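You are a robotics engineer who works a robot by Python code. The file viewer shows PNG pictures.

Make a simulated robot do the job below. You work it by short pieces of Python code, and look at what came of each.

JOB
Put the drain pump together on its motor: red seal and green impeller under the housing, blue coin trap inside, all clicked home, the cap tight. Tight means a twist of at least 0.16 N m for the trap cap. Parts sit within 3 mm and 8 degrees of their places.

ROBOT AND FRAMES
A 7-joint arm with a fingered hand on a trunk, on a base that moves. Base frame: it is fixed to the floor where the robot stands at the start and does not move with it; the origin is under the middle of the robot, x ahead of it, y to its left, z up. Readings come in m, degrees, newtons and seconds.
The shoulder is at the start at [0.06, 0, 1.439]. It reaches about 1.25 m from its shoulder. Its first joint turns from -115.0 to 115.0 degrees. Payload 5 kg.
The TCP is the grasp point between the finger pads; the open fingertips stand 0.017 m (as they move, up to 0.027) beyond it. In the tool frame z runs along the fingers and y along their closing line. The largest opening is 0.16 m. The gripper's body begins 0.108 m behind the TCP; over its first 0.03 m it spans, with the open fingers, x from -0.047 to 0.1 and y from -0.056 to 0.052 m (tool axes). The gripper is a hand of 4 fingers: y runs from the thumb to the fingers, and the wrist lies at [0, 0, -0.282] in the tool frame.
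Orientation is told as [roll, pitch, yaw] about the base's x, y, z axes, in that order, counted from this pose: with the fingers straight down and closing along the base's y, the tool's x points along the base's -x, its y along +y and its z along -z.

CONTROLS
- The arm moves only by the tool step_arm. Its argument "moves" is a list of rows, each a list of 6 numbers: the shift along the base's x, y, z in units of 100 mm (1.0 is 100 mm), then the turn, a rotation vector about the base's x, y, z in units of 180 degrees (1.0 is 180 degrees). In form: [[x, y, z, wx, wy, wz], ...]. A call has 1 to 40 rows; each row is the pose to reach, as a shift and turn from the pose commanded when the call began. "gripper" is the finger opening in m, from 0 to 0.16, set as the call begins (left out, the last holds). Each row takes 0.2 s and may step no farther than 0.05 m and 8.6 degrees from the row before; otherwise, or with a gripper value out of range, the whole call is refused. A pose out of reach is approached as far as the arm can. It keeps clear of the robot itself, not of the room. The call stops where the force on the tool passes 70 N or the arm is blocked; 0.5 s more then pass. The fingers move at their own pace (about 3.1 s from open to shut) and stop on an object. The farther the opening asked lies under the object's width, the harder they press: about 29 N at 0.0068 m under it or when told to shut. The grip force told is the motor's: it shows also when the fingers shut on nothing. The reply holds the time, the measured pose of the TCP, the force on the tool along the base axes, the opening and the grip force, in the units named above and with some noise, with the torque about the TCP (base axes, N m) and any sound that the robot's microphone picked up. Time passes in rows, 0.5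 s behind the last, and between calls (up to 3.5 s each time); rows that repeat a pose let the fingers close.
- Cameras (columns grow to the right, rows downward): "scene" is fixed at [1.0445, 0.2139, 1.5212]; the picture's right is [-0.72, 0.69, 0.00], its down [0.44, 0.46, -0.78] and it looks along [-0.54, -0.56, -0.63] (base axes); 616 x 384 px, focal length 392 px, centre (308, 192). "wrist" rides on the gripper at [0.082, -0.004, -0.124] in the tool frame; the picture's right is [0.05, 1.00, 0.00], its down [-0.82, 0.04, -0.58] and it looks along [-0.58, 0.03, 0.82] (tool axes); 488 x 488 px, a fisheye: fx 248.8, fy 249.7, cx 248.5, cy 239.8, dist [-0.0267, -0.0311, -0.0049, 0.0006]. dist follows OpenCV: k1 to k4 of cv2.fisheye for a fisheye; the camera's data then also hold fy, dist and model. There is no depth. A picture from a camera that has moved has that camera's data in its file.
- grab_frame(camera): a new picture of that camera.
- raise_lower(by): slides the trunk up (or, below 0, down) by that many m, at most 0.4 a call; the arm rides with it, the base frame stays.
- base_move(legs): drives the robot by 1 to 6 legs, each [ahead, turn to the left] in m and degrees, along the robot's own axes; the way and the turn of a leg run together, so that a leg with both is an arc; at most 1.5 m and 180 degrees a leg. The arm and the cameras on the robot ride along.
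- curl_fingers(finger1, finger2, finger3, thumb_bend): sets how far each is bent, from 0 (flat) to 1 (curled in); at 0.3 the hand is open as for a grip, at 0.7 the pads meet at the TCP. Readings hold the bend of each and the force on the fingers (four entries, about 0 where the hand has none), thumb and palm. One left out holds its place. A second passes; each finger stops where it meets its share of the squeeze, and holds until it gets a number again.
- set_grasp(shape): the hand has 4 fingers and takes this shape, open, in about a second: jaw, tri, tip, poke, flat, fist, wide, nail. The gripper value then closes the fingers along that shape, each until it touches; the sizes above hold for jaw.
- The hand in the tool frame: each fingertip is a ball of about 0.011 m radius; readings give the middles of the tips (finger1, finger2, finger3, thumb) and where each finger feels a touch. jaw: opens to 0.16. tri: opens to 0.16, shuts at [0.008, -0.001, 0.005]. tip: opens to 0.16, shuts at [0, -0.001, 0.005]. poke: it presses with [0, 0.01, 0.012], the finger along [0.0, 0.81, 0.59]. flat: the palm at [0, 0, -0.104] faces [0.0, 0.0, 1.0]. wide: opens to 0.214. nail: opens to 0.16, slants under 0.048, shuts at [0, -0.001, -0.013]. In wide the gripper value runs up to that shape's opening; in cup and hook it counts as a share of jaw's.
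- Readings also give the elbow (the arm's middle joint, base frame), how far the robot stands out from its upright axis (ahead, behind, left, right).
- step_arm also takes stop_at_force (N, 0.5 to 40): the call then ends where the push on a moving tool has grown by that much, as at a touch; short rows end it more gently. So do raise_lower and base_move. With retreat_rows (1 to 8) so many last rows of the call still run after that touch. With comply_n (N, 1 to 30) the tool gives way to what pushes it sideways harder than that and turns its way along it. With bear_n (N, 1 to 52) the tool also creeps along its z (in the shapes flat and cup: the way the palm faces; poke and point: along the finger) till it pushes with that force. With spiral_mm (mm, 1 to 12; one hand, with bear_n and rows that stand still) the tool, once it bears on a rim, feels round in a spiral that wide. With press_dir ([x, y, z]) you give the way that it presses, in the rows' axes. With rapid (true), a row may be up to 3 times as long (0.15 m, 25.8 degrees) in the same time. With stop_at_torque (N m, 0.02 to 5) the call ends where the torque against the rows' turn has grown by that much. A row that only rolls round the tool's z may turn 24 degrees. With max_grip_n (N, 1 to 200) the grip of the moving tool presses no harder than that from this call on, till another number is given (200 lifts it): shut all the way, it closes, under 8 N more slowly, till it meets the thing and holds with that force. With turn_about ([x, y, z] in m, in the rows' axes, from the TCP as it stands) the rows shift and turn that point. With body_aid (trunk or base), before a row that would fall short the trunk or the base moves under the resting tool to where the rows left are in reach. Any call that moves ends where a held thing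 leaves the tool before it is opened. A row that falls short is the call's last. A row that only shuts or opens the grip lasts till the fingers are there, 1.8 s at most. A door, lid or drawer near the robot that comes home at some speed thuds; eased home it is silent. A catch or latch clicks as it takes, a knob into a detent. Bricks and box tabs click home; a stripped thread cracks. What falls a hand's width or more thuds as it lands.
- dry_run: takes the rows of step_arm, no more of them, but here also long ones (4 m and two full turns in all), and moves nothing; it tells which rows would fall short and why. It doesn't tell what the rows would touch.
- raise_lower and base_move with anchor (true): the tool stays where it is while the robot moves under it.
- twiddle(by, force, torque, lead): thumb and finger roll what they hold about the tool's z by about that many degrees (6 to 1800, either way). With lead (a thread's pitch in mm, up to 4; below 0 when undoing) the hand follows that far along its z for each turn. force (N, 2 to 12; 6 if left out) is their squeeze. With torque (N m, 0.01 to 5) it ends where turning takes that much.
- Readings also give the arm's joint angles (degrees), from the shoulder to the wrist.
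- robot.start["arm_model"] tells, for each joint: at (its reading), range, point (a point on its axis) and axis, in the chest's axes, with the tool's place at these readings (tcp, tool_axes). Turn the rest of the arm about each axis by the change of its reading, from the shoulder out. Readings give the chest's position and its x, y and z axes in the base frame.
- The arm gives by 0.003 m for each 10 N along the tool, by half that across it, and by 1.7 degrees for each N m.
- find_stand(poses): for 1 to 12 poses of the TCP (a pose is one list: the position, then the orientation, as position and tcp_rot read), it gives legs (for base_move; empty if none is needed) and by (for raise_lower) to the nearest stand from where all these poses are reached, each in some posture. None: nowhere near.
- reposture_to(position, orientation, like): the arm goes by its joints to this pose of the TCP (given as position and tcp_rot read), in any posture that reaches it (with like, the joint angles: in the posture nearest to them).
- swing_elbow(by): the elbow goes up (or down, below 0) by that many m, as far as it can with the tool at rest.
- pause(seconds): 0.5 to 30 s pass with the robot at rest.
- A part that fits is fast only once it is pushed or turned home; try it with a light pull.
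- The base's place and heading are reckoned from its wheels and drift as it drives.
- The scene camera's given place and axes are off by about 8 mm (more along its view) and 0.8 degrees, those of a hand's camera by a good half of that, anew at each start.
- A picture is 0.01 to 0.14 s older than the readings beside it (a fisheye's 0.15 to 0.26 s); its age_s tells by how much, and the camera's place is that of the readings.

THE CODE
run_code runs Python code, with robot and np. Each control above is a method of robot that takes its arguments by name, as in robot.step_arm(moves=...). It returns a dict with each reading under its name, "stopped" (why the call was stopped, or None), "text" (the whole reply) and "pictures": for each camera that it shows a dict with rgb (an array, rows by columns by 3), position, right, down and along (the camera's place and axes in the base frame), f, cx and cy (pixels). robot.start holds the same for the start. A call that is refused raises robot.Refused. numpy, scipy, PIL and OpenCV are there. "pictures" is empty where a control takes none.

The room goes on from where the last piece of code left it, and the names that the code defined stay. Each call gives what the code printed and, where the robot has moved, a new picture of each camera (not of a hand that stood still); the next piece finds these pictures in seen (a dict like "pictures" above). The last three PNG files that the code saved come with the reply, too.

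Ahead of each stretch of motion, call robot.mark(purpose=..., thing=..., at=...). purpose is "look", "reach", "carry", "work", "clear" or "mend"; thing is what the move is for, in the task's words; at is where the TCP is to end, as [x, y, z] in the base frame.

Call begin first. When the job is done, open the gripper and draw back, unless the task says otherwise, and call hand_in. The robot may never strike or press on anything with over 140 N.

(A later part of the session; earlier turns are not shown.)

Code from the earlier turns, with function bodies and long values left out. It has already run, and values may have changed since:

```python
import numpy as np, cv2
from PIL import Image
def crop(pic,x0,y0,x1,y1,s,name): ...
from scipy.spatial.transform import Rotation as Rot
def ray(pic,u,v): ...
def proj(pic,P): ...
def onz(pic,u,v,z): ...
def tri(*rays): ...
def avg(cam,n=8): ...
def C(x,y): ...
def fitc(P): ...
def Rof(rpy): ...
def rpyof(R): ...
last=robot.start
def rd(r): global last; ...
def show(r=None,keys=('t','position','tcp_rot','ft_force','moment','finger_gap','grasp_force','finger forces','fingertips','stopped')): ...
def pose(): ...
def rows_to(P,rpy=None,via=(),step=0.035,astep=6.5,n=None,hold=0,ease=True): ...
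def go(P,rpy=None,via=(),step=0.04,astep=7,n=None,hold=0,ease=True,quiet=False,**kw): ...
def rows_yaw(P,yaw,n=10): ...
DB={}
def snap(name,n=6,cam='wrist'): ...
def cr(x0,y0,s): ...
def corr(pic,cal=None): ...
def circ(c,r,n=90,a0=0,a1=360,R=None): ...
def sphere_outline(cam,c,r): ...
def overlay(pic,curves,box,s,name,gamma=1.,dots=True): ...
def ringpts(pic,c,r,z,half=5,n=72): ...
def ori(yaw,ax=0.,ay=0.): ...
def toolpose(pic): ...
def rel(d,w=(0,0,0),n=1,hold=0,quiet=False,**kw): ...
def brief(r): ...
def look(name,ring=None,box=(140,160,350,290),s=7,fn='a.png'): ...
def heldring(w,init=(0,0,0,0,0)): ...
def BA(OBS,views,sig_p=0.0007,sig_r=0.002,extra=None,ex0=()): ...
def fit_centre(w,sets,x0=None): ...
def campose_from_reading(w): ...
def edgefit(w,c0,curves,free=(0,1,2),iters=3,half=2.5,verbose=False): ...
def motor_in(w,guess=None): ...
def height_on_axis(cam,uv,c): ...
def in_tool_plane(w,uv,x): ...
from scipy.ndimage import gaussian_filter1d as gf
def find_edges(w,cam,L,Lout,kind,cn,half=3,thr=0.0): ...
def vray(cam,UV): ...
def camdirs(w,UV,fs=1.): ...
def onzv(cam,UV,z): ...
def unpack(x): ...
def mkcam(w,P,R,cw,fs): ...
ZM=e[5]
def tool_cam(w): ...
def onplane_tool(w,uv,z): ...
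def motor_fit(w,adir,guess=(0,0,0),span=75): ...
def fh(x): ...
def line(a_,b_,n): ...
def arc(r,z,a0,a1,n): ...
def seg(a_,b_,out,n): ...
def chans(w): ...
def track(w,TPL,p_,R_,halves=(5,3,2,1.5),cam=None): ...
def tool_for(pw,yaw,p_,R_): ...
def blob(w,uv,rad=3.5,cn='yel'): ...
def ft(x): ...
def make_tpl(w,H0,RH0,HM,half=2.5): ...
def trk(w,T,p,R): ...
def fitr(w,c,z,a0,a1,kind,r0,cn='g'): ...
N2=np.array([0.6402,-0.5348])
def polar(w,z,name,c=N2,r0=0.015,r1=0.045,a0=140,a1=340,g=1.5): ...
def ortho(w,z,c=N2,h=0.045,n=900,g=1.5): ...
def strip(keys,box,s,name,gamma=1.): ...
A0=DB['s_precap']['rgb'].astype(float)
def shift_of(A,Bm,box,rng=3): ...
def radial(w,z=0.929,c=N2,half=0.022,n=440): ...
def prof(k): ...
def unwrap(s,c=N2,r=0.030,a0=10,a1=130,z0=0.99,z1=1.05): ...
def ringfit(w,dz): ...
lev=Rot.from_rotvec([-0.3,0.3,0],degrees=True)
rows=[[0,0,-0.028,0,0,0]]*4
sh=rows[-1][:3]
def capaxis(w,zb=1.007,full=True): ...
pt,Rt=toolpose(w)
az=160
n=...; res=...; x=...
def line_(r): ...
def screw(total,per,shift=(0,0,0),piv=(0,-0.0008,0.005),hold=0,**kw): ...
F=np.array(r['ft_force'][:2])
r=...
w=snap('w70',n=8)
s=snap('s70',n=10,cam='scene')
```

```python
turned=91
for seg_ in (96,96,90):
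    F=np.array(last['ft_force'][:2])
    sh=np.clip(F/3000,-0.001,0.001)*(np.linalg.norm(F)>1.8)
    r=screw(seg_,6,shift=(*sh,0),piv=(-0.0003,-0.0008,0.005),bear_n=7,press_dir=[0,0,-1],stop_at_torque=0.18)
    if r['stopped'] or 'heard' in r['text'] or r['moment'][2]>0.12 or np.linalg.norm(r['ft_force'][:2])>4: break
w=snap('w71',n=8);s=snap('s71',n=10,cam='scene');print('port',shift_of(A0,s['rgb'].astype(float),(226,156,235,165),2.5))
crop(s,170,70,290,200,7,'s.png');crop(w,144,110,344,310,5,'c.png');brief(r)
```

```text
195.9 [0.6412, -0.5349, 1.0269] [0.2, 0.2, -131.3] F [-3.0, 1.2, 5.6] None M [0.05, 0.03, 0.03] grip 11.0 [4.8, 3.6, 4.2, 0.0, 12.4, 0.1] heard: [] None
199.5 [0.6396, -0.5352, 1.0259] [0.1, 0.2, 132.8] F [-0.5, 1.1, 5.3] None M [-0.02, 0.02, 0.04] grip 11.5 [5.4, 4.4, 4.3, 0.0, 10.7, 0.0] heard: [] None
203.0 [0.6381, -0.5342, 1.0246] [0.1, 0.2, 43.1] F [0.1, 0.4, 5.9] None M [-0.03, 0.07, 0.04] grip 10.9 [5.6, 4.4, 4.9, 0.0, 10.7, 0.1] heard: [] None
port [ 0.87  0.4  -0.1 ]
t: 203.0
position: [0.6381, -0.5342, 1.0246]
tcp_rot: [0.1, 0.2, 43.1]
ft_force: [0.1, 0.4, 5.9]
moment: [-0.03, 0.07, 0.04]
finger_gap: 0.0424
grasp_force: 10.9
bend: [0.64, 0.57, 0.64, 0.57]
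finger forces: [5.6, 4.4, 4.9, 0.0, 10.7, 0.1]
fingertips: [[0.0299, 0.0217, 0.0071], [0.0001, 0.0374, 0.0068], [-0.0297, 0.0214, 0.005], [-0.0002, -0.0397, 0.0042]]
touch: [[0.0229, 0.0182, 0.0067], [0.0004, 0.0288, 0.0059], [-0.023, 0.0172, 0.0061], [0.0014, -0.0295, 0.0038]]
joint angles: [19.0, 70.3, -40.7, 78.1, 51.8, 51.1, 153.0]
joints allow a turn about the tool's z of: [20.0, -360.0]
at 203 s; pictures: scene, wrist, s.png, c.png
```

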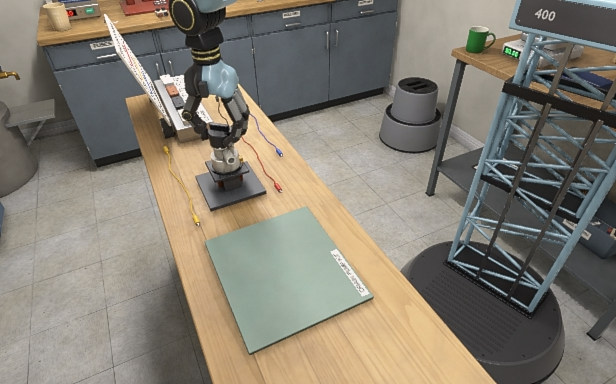

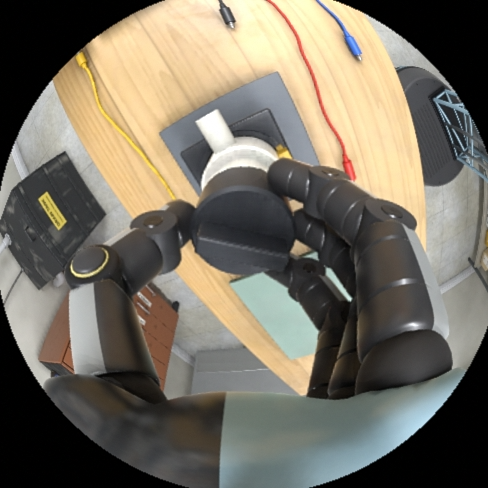

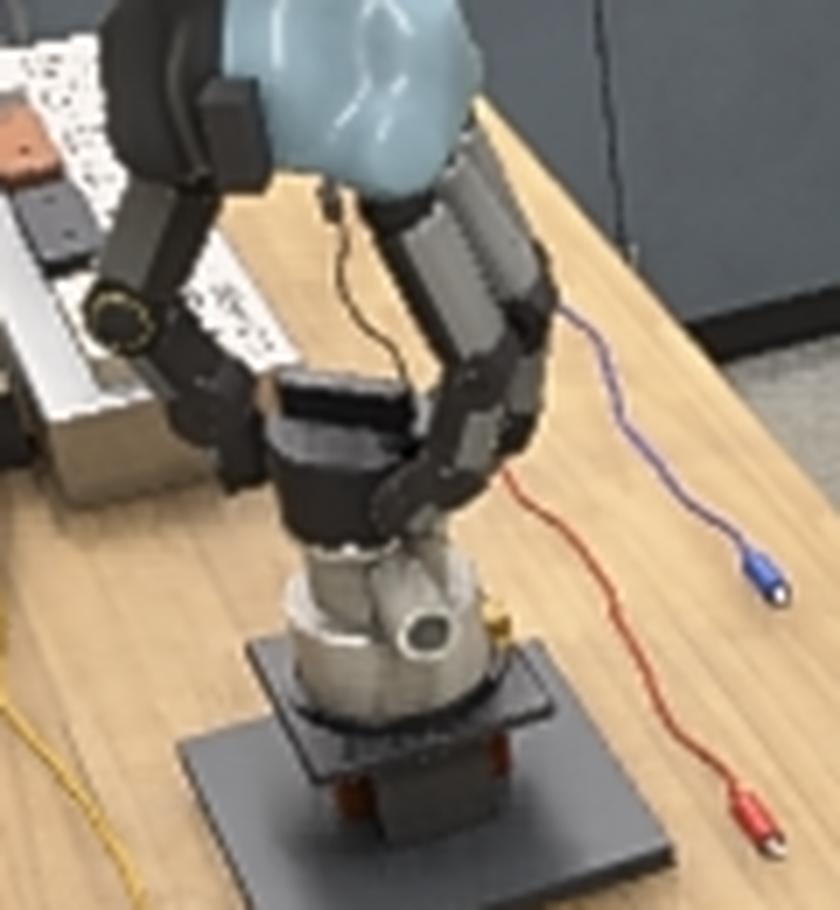

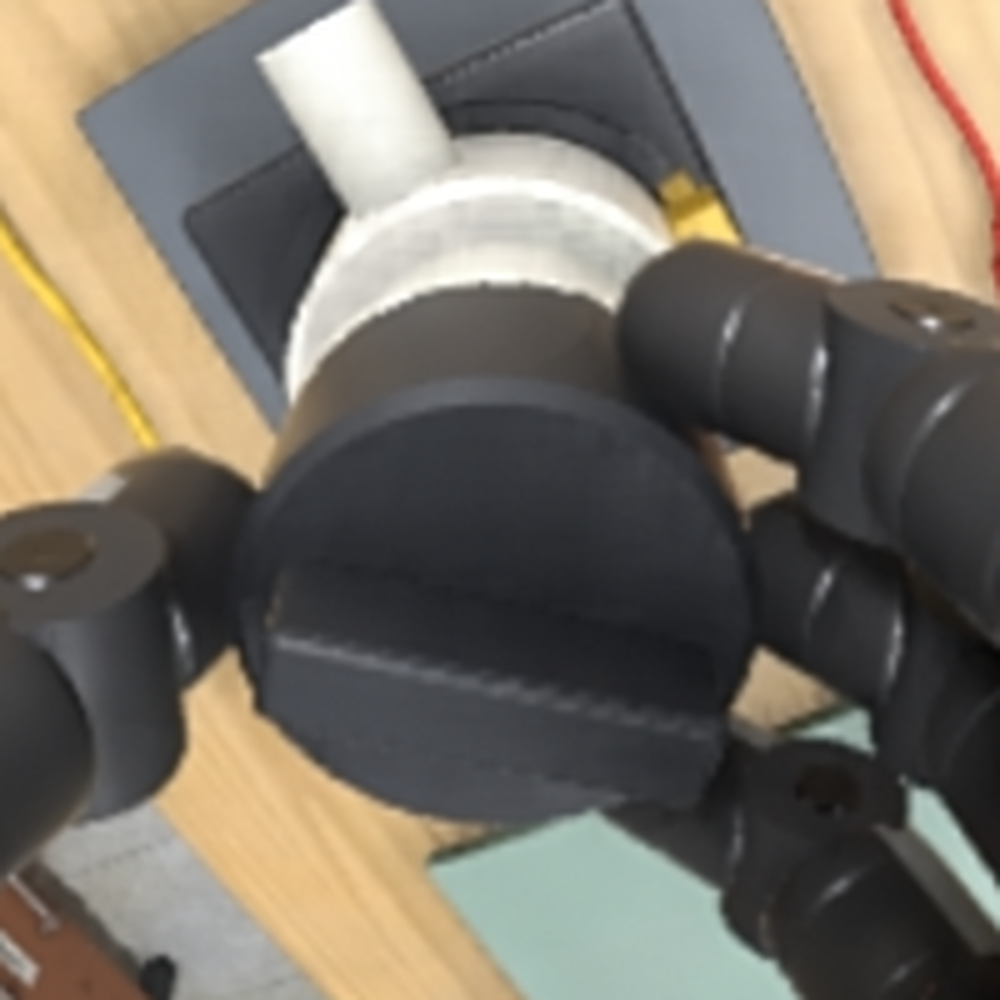

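```python
for k in ('s69','s70','s71'):
    im=unwrap(DB[k]);pr=im[:,40:110].mean((1,2));g=gf(pr,3,order=1);Z=np.linspace(1.05,0.99,300)
    print(k,[(float(round(Z[j],4)),float(round(g[j],1))) for j in range(5,295) if abs(g[j])>1.0 and abs(g[j])==np.abs(g[j-5:j+6]).max()])
robot.mark(purpose='reach',thing='trap cap',at=[0.640,-0.5343,1.026])
rows=[[0,0,0.04,0,0,0]]*3+[[0,0,0.04,0,0,a/180] for a in (10,30,52,74,96,118,138,150,150)]
r=rd(robot.step_arm(moves=rows,gripper=0.073));line_(r)
w=snap('w72',n=8);ca=capaxis(w,1.003);print([np.round(a,4) for a in ca])
crop(w,144,110,344,310,5,'c.png')
```

```text
s69 [(1.0398, -2.3), (1.0022, 4.8), (0.9982, -4.8), (0.9936, 1.3)]
s70 [(1.0484, 4.0), (1.0446, -1.2), (1.0239, -2.9), (1.0131, 2.4), (1.0077, -2.7), (1.0016, 3.9), (0.9976, -1.2)]
s71 [(1.0368, -3.5), (1.004, 5.6), (0.9982, -3.5)]
205.7 [0.6395, -0.5332, 1.026] [0.0, -0.2, -166.9] F [0.1, -0.2, 0.4] None M [0.01, 0.04, -0.01] grip 0.1 [0.0, 0.0, 0.0, 0.1, 0.1, 0.0] heard: [] None
[array([ 0.6388, -0.5326,  1.0015]), array([0.0007, 0.0008, 0.0241]), np.float64(0.1092), np.int64(54)]
at 206 s; pictures: scene, wrist, c.png
```

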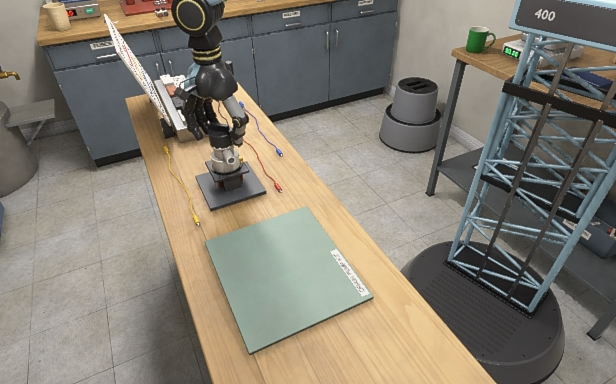

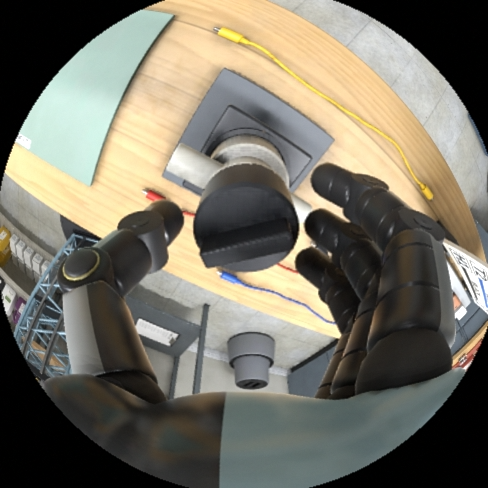

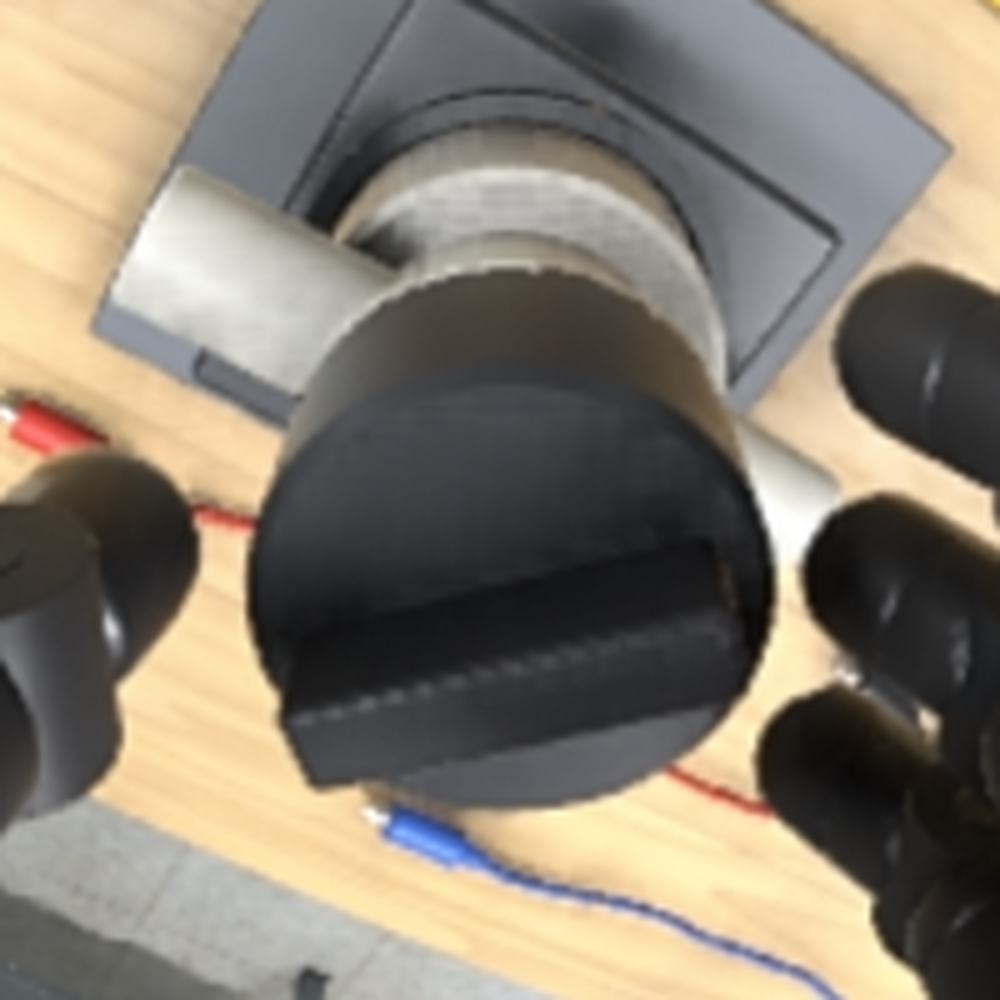

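```python
Rc=pose()[1];d=Rc@np.array([0.0007,0.0016,0]);d[2]=0.0005
robot.mark(purpose='work',thing='trap cap',at=[0.640,-0.5345,1.025])
r=rel(d,n=1,hold=8,gripper=0.0,max_grip_n=12,quiet=True);line_(r)
if r['grasp_force']<9: r=rel([0,0,0],n=1,hold=1,quiet=True);line_(r)
F=np.array(last['ft_force'][:2]);sh=np.clip(F/3000,-0.001,0.001)*(np.linalg.norm(F)>1.8)
r=screw(100,4,shift=(*sh,0),piv=(0,-0.0007,0.005),bear_n=7,press_dir=[0,0,-1],stop_at_torque=0.2)
brief(r)
w=snap('w73',n=8);s=snap('s73',n=10,cam='scene');print('port',shift_of(A0,s['rgb'].astype(float),(226,156,235,165),2.5))
crop(s,170,70,290,200,7,'s.png');crop(w,144,110,344,310,5,'c.png')
```

```text
207.9 [0.6399, -0.5352, 1.027] [-0.1, -0.1, -167.2] F [1.7, -1.6, -0.2] [0.06, -0.33, 0.06] M [0.02, -0.02, 0.04] grip 10.9 [1.2, 0.6, 0.9, 0.0, 0.7, 0.0] heard: [] None
211.0 [0.6398, -0.535, 1.025] [-0.2, 0.4, 148.3] F [-0.5, -0.3, 1.1] None M [-0.04, 0.05, 0.04] grip 11.6 [5.0, 4.0, 3.8, 0.0, 11.0, 0.1] heard: [] stopped in row 12: the torque grew by the amount asked; the commanded pose is now the measured one
t: 211.0
position: [0.6398, -0.535, 1.025]
tcp_rot: [-0.2, 0.4, 148.3]
ft_force: [-0.5, -0.3, 1.1]
moment: [-0.04, 0.05, 0.04]
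finger_gap: 0.0443
grasp_force: 11.6
bend: [0.64, 0.57, 0.65, 0.56]
finger forces: [5.0, 4.0, 3.8, 0.0, 11.0, 0.1]
fingertips: [[0.0301, 0.0232, 0.0051], [0.0006, 0.0377, 0.0053], [-0.0297, 0.0202, 0.0067], [-0.0004, -0.0394, 0.004]]
touch: [[0.0222, 0.019, 0.0053], [0.0002, 0.0278, 0.0056], [-0.0237, 0.0159, 0.0064], [0.0006, -0.0296, 0.0033]]
joint angles: [30.5, 63.9, -20.0, 78.6, 27.5, 41.9, 61.0]
joints allow a turn about the tool's z of: [130.0, -290.0]
stopped in row 12: the torque grew by the amount asked; the commanded pose is now the measured one
STOP: stopped in row 12: the torque grew by the amount asked; the commanded pose is now the measured one
port [ 0.89  0.4  -0.1 ]
at 211 s; pictures: scene, wrist, s.png, c.png
```

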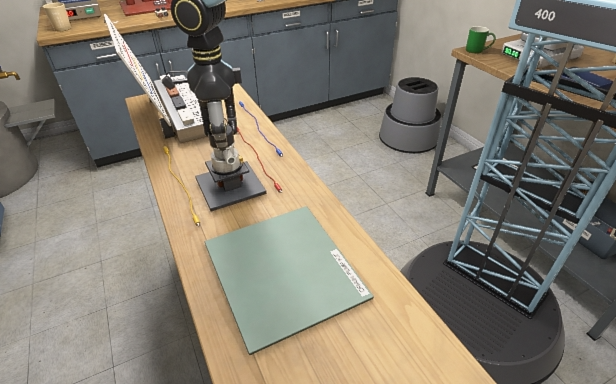

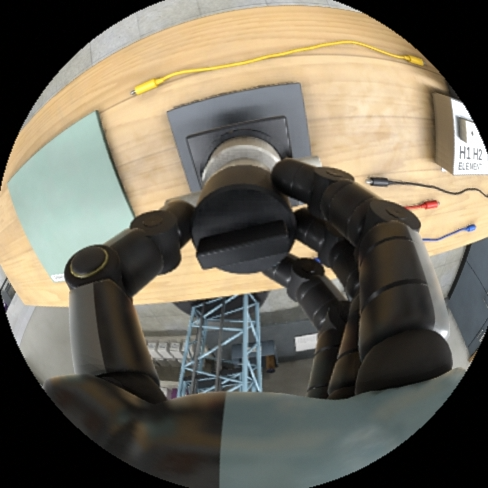

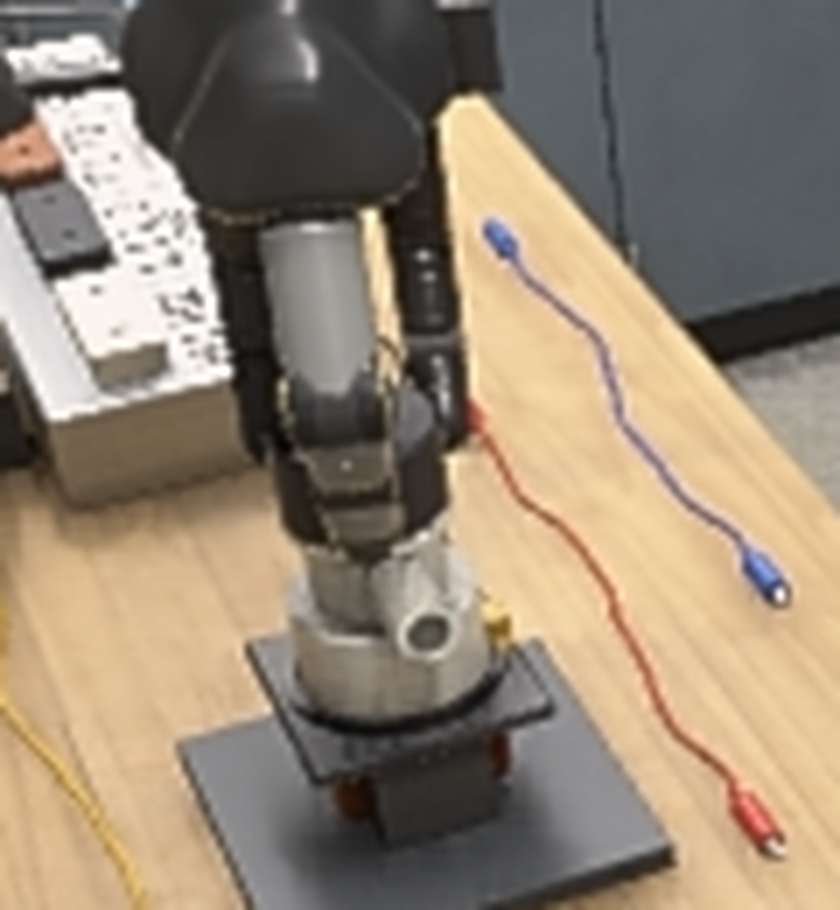

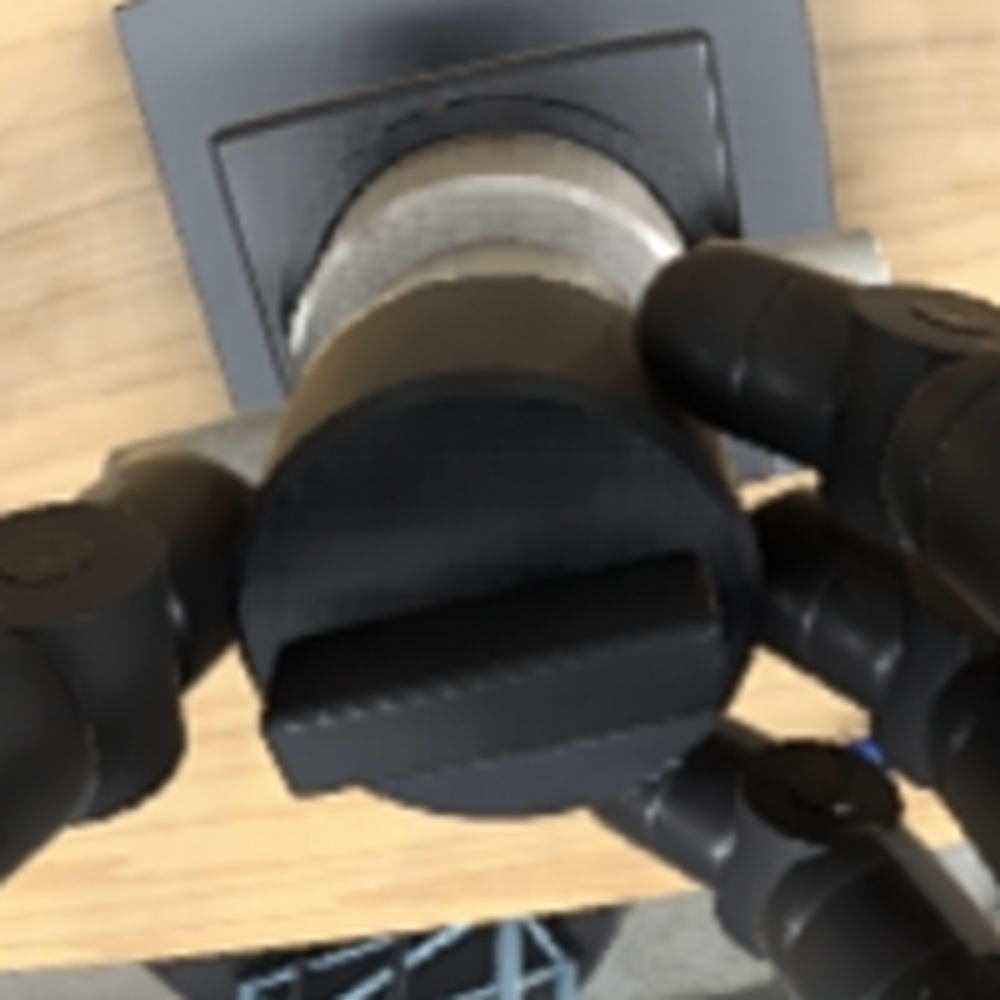

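```python
r=screw(5,1.25,piv=(0,-0.0007,0.005),hold=2,bear_n=6,press_dir=[0,0,-1],stop_at_torque=0.3)
ms=[robot.grab_frame(camera='wrist') for _ in range(6)]
print([m.get('moment') for m in ms]); print(ms[0]['text'][:400])
w=snap('w74',n=8);s=snap('s74',n=10,cam='scene');print('port',shift_of(A0,s['rgb'].astype(float),(226,156,235,165),2.5))
```

```text
213.3 [0.6398, -0.5351, 1.0248] [0.1, 0.3, 143.8] F [-0.2, 0.1, 4.6] [-0.97, 0.57, 6.0] M [0.02, -0.03, 0.27] grip 11.6 [7.8, 4.0, 4.1, 0.1, 12.6, 0.0] heard: [] None
[None, None, None, None, None, None]
taken
port [ 0.89  0.3  -0.1 ]
at 213 s; pictures: scene, wrist
```

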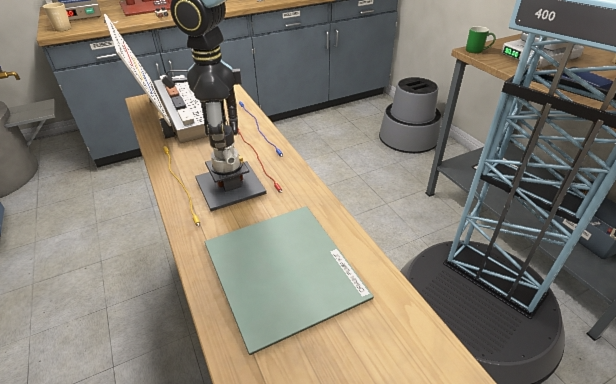

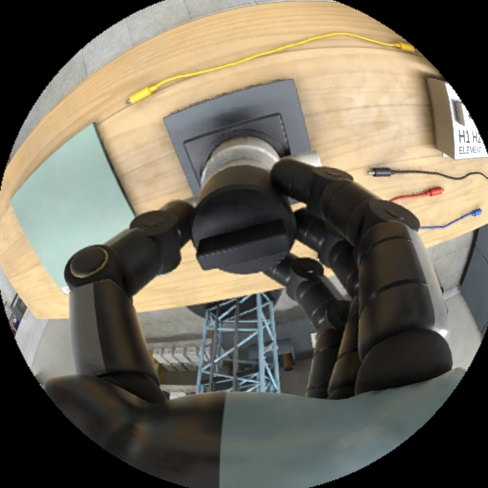

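```python
robot.mark(purpose='clear',thing='trap cap',at=[0.58,-0.50,1.18])
rows=[[0,0,0.03,0,0,0.6/180]]*3+[[0,0,0.14,0,0,0.6/180],[0,0,0.36,0,0,0.6/180],[-0.03,0.015,0.66,0,0,0.6/180],[-0.14,0.08,0.98,0,0,0.6/180],[-0.32,0.18,1.27,0,0,0.6/180],[-0.5,0.29,1.48,0,0,0.6/180],[-0.6,0.35,1.58,0,0,0.6/180]]
r=rd(robot.step_arm(moves=rows,gripper=0.14));brief(r)
w=snap('w75',n=8);s=snap('s75',n=16,cam='scene');print('port',shift_of(A0,s['rgb'].astype(float),(226,156,235,165),2.5))
strip(['s_precap','s75'],(190,105,270,210),9,'s.png')
I=Image.new('RGB',(1232,384*2));I.paste(Image.fromarray(DB['s0']['rgb']),(0,0));I.paste(Image.fromarray(s['rgb']),(616,0))
D=np.abs(DB['s0']['rgb'].astype(float)-s['rgb']).max(2);I.paste(Image.fromarray(np.clip(D*4,0,255).astype(np.uint8)).convert('RGB'),(0,384));I.save('d.png')
Image.fromarray(w['rgb']).resize((976,976),Image.LANCZOS).save('w.png')
```

```text
t: 215.8
position: [0.5799, -0.4991, 1.1807]
tcp_rot: [0.0, 0.3, 143.8]
ft_force: [0.2, 0.1, -0.4]
moment: [-0.03, -0.01, 0.03]
finger_gap: 0.1433
grasp_force: 0.0
bend: [0.35, 0.34, 0.35, 0.34]
finger forces: [0.0, 0.0, 0.0, 0.1, 0.1, 0.0]
fingertips: [[0.0305, 0.081, 0.0075], [0.0004, 0.0833, 0.0072], [-0.0299, 0.0807, 0.0066], [0.0, -0.0873, 0.0053]]
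joint angles: [26.6, 46.1, -24.8, 94.0, 25.3, 45.1, 63.4]
joints allow a turn about the tool's z of: [130.0, -300.0]
port [ 0.91  0.4  -0.2 ]
at 216 s; pictures: scene, wrist, s.png, d.png, w.png
```

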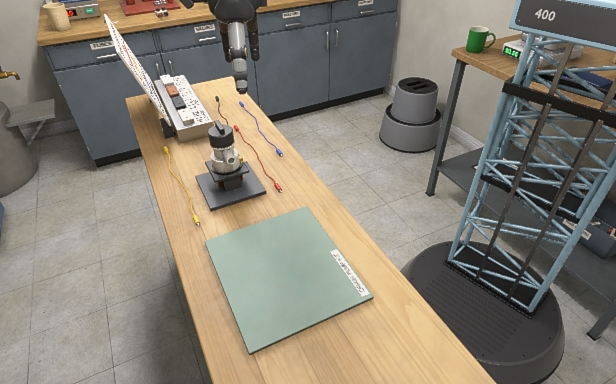

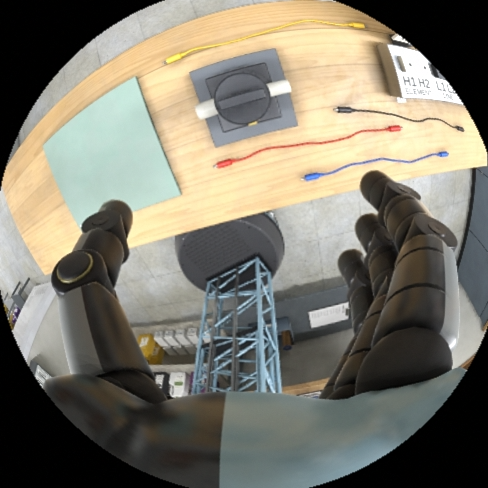

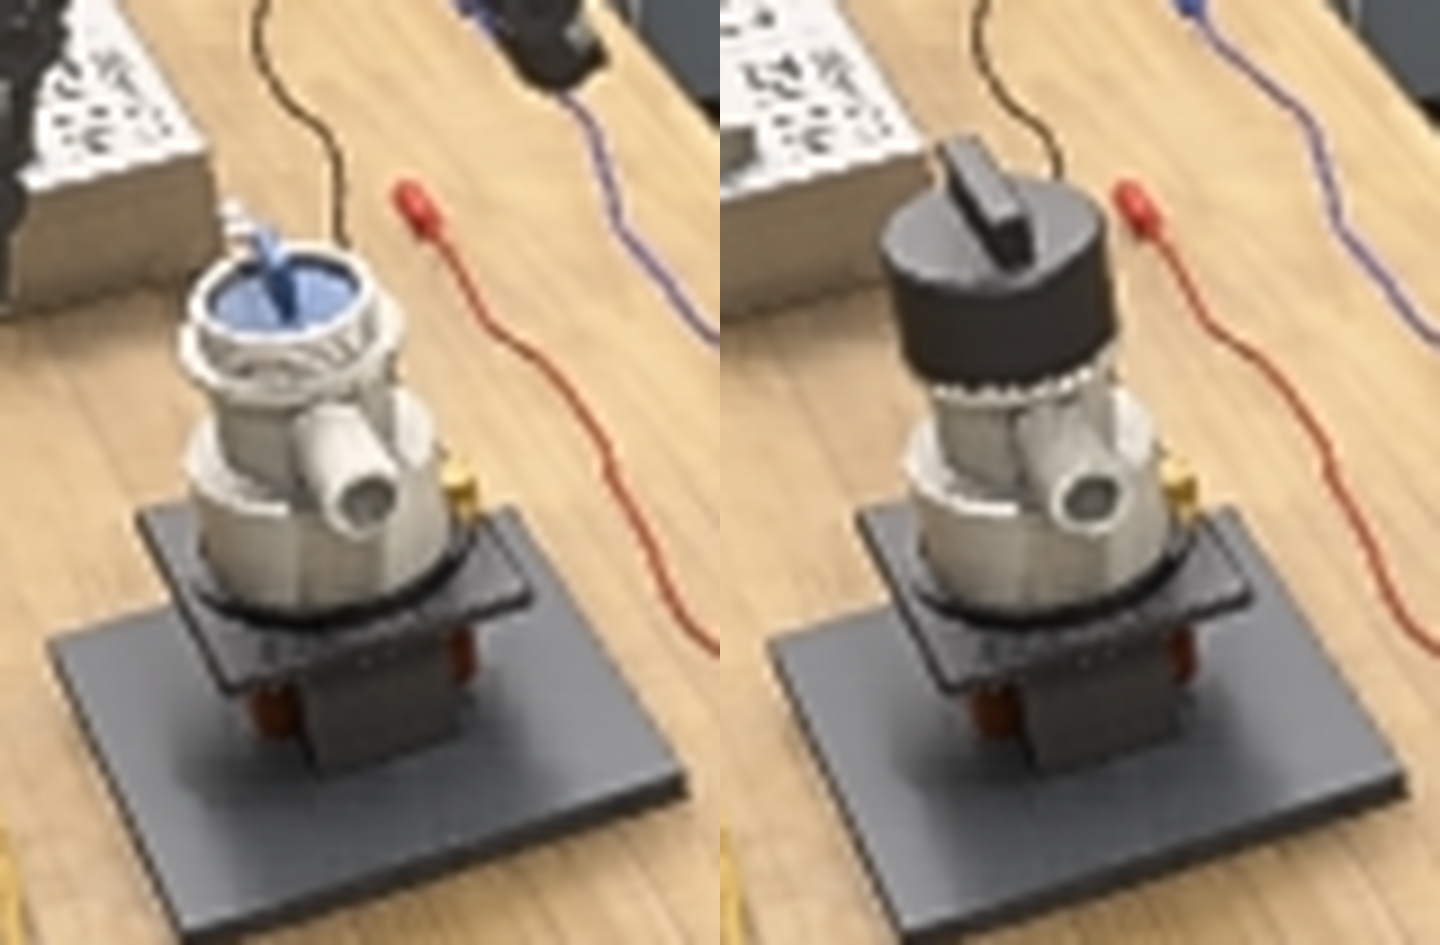

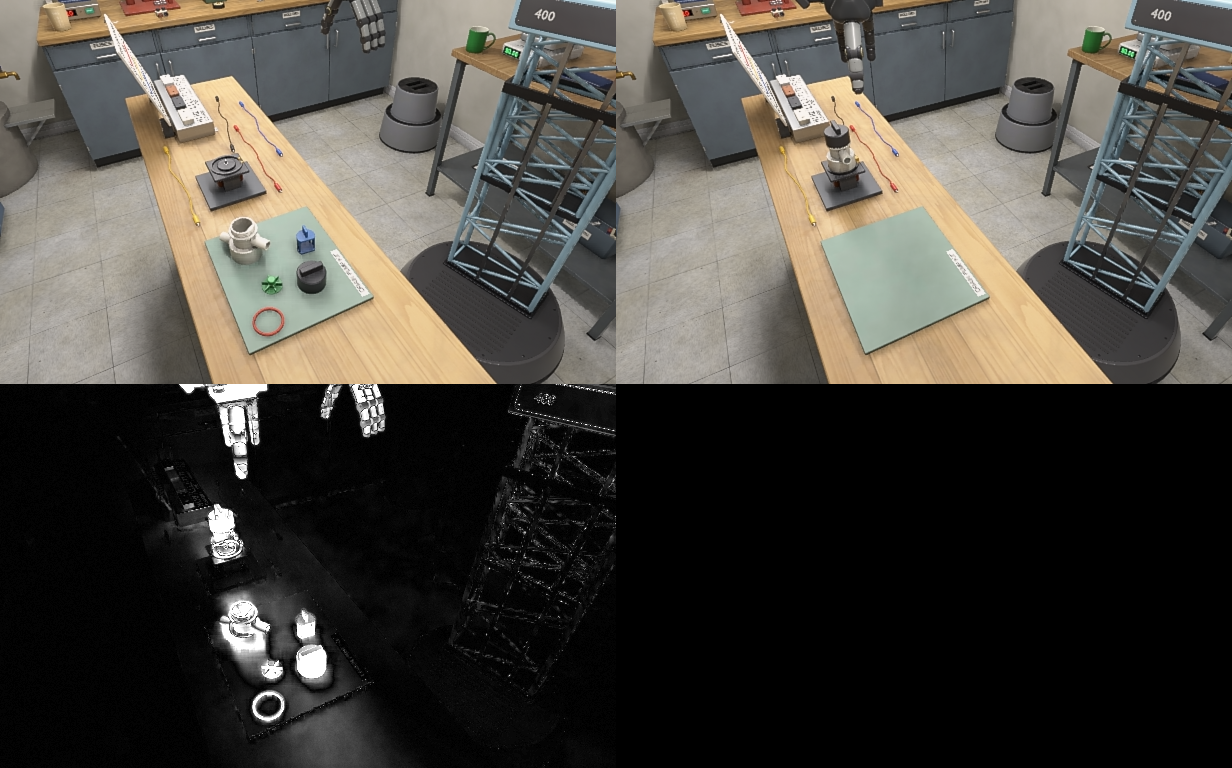

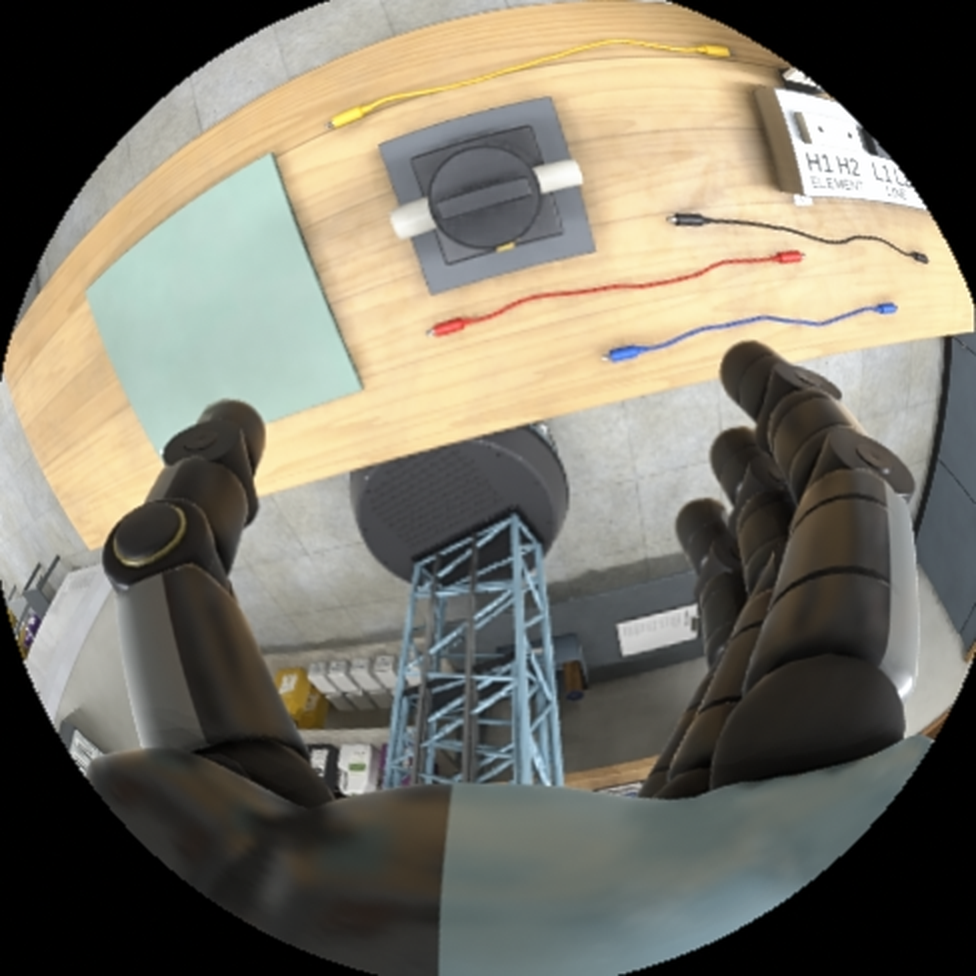

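Request:
hand_in()

```text
Handed in.
```

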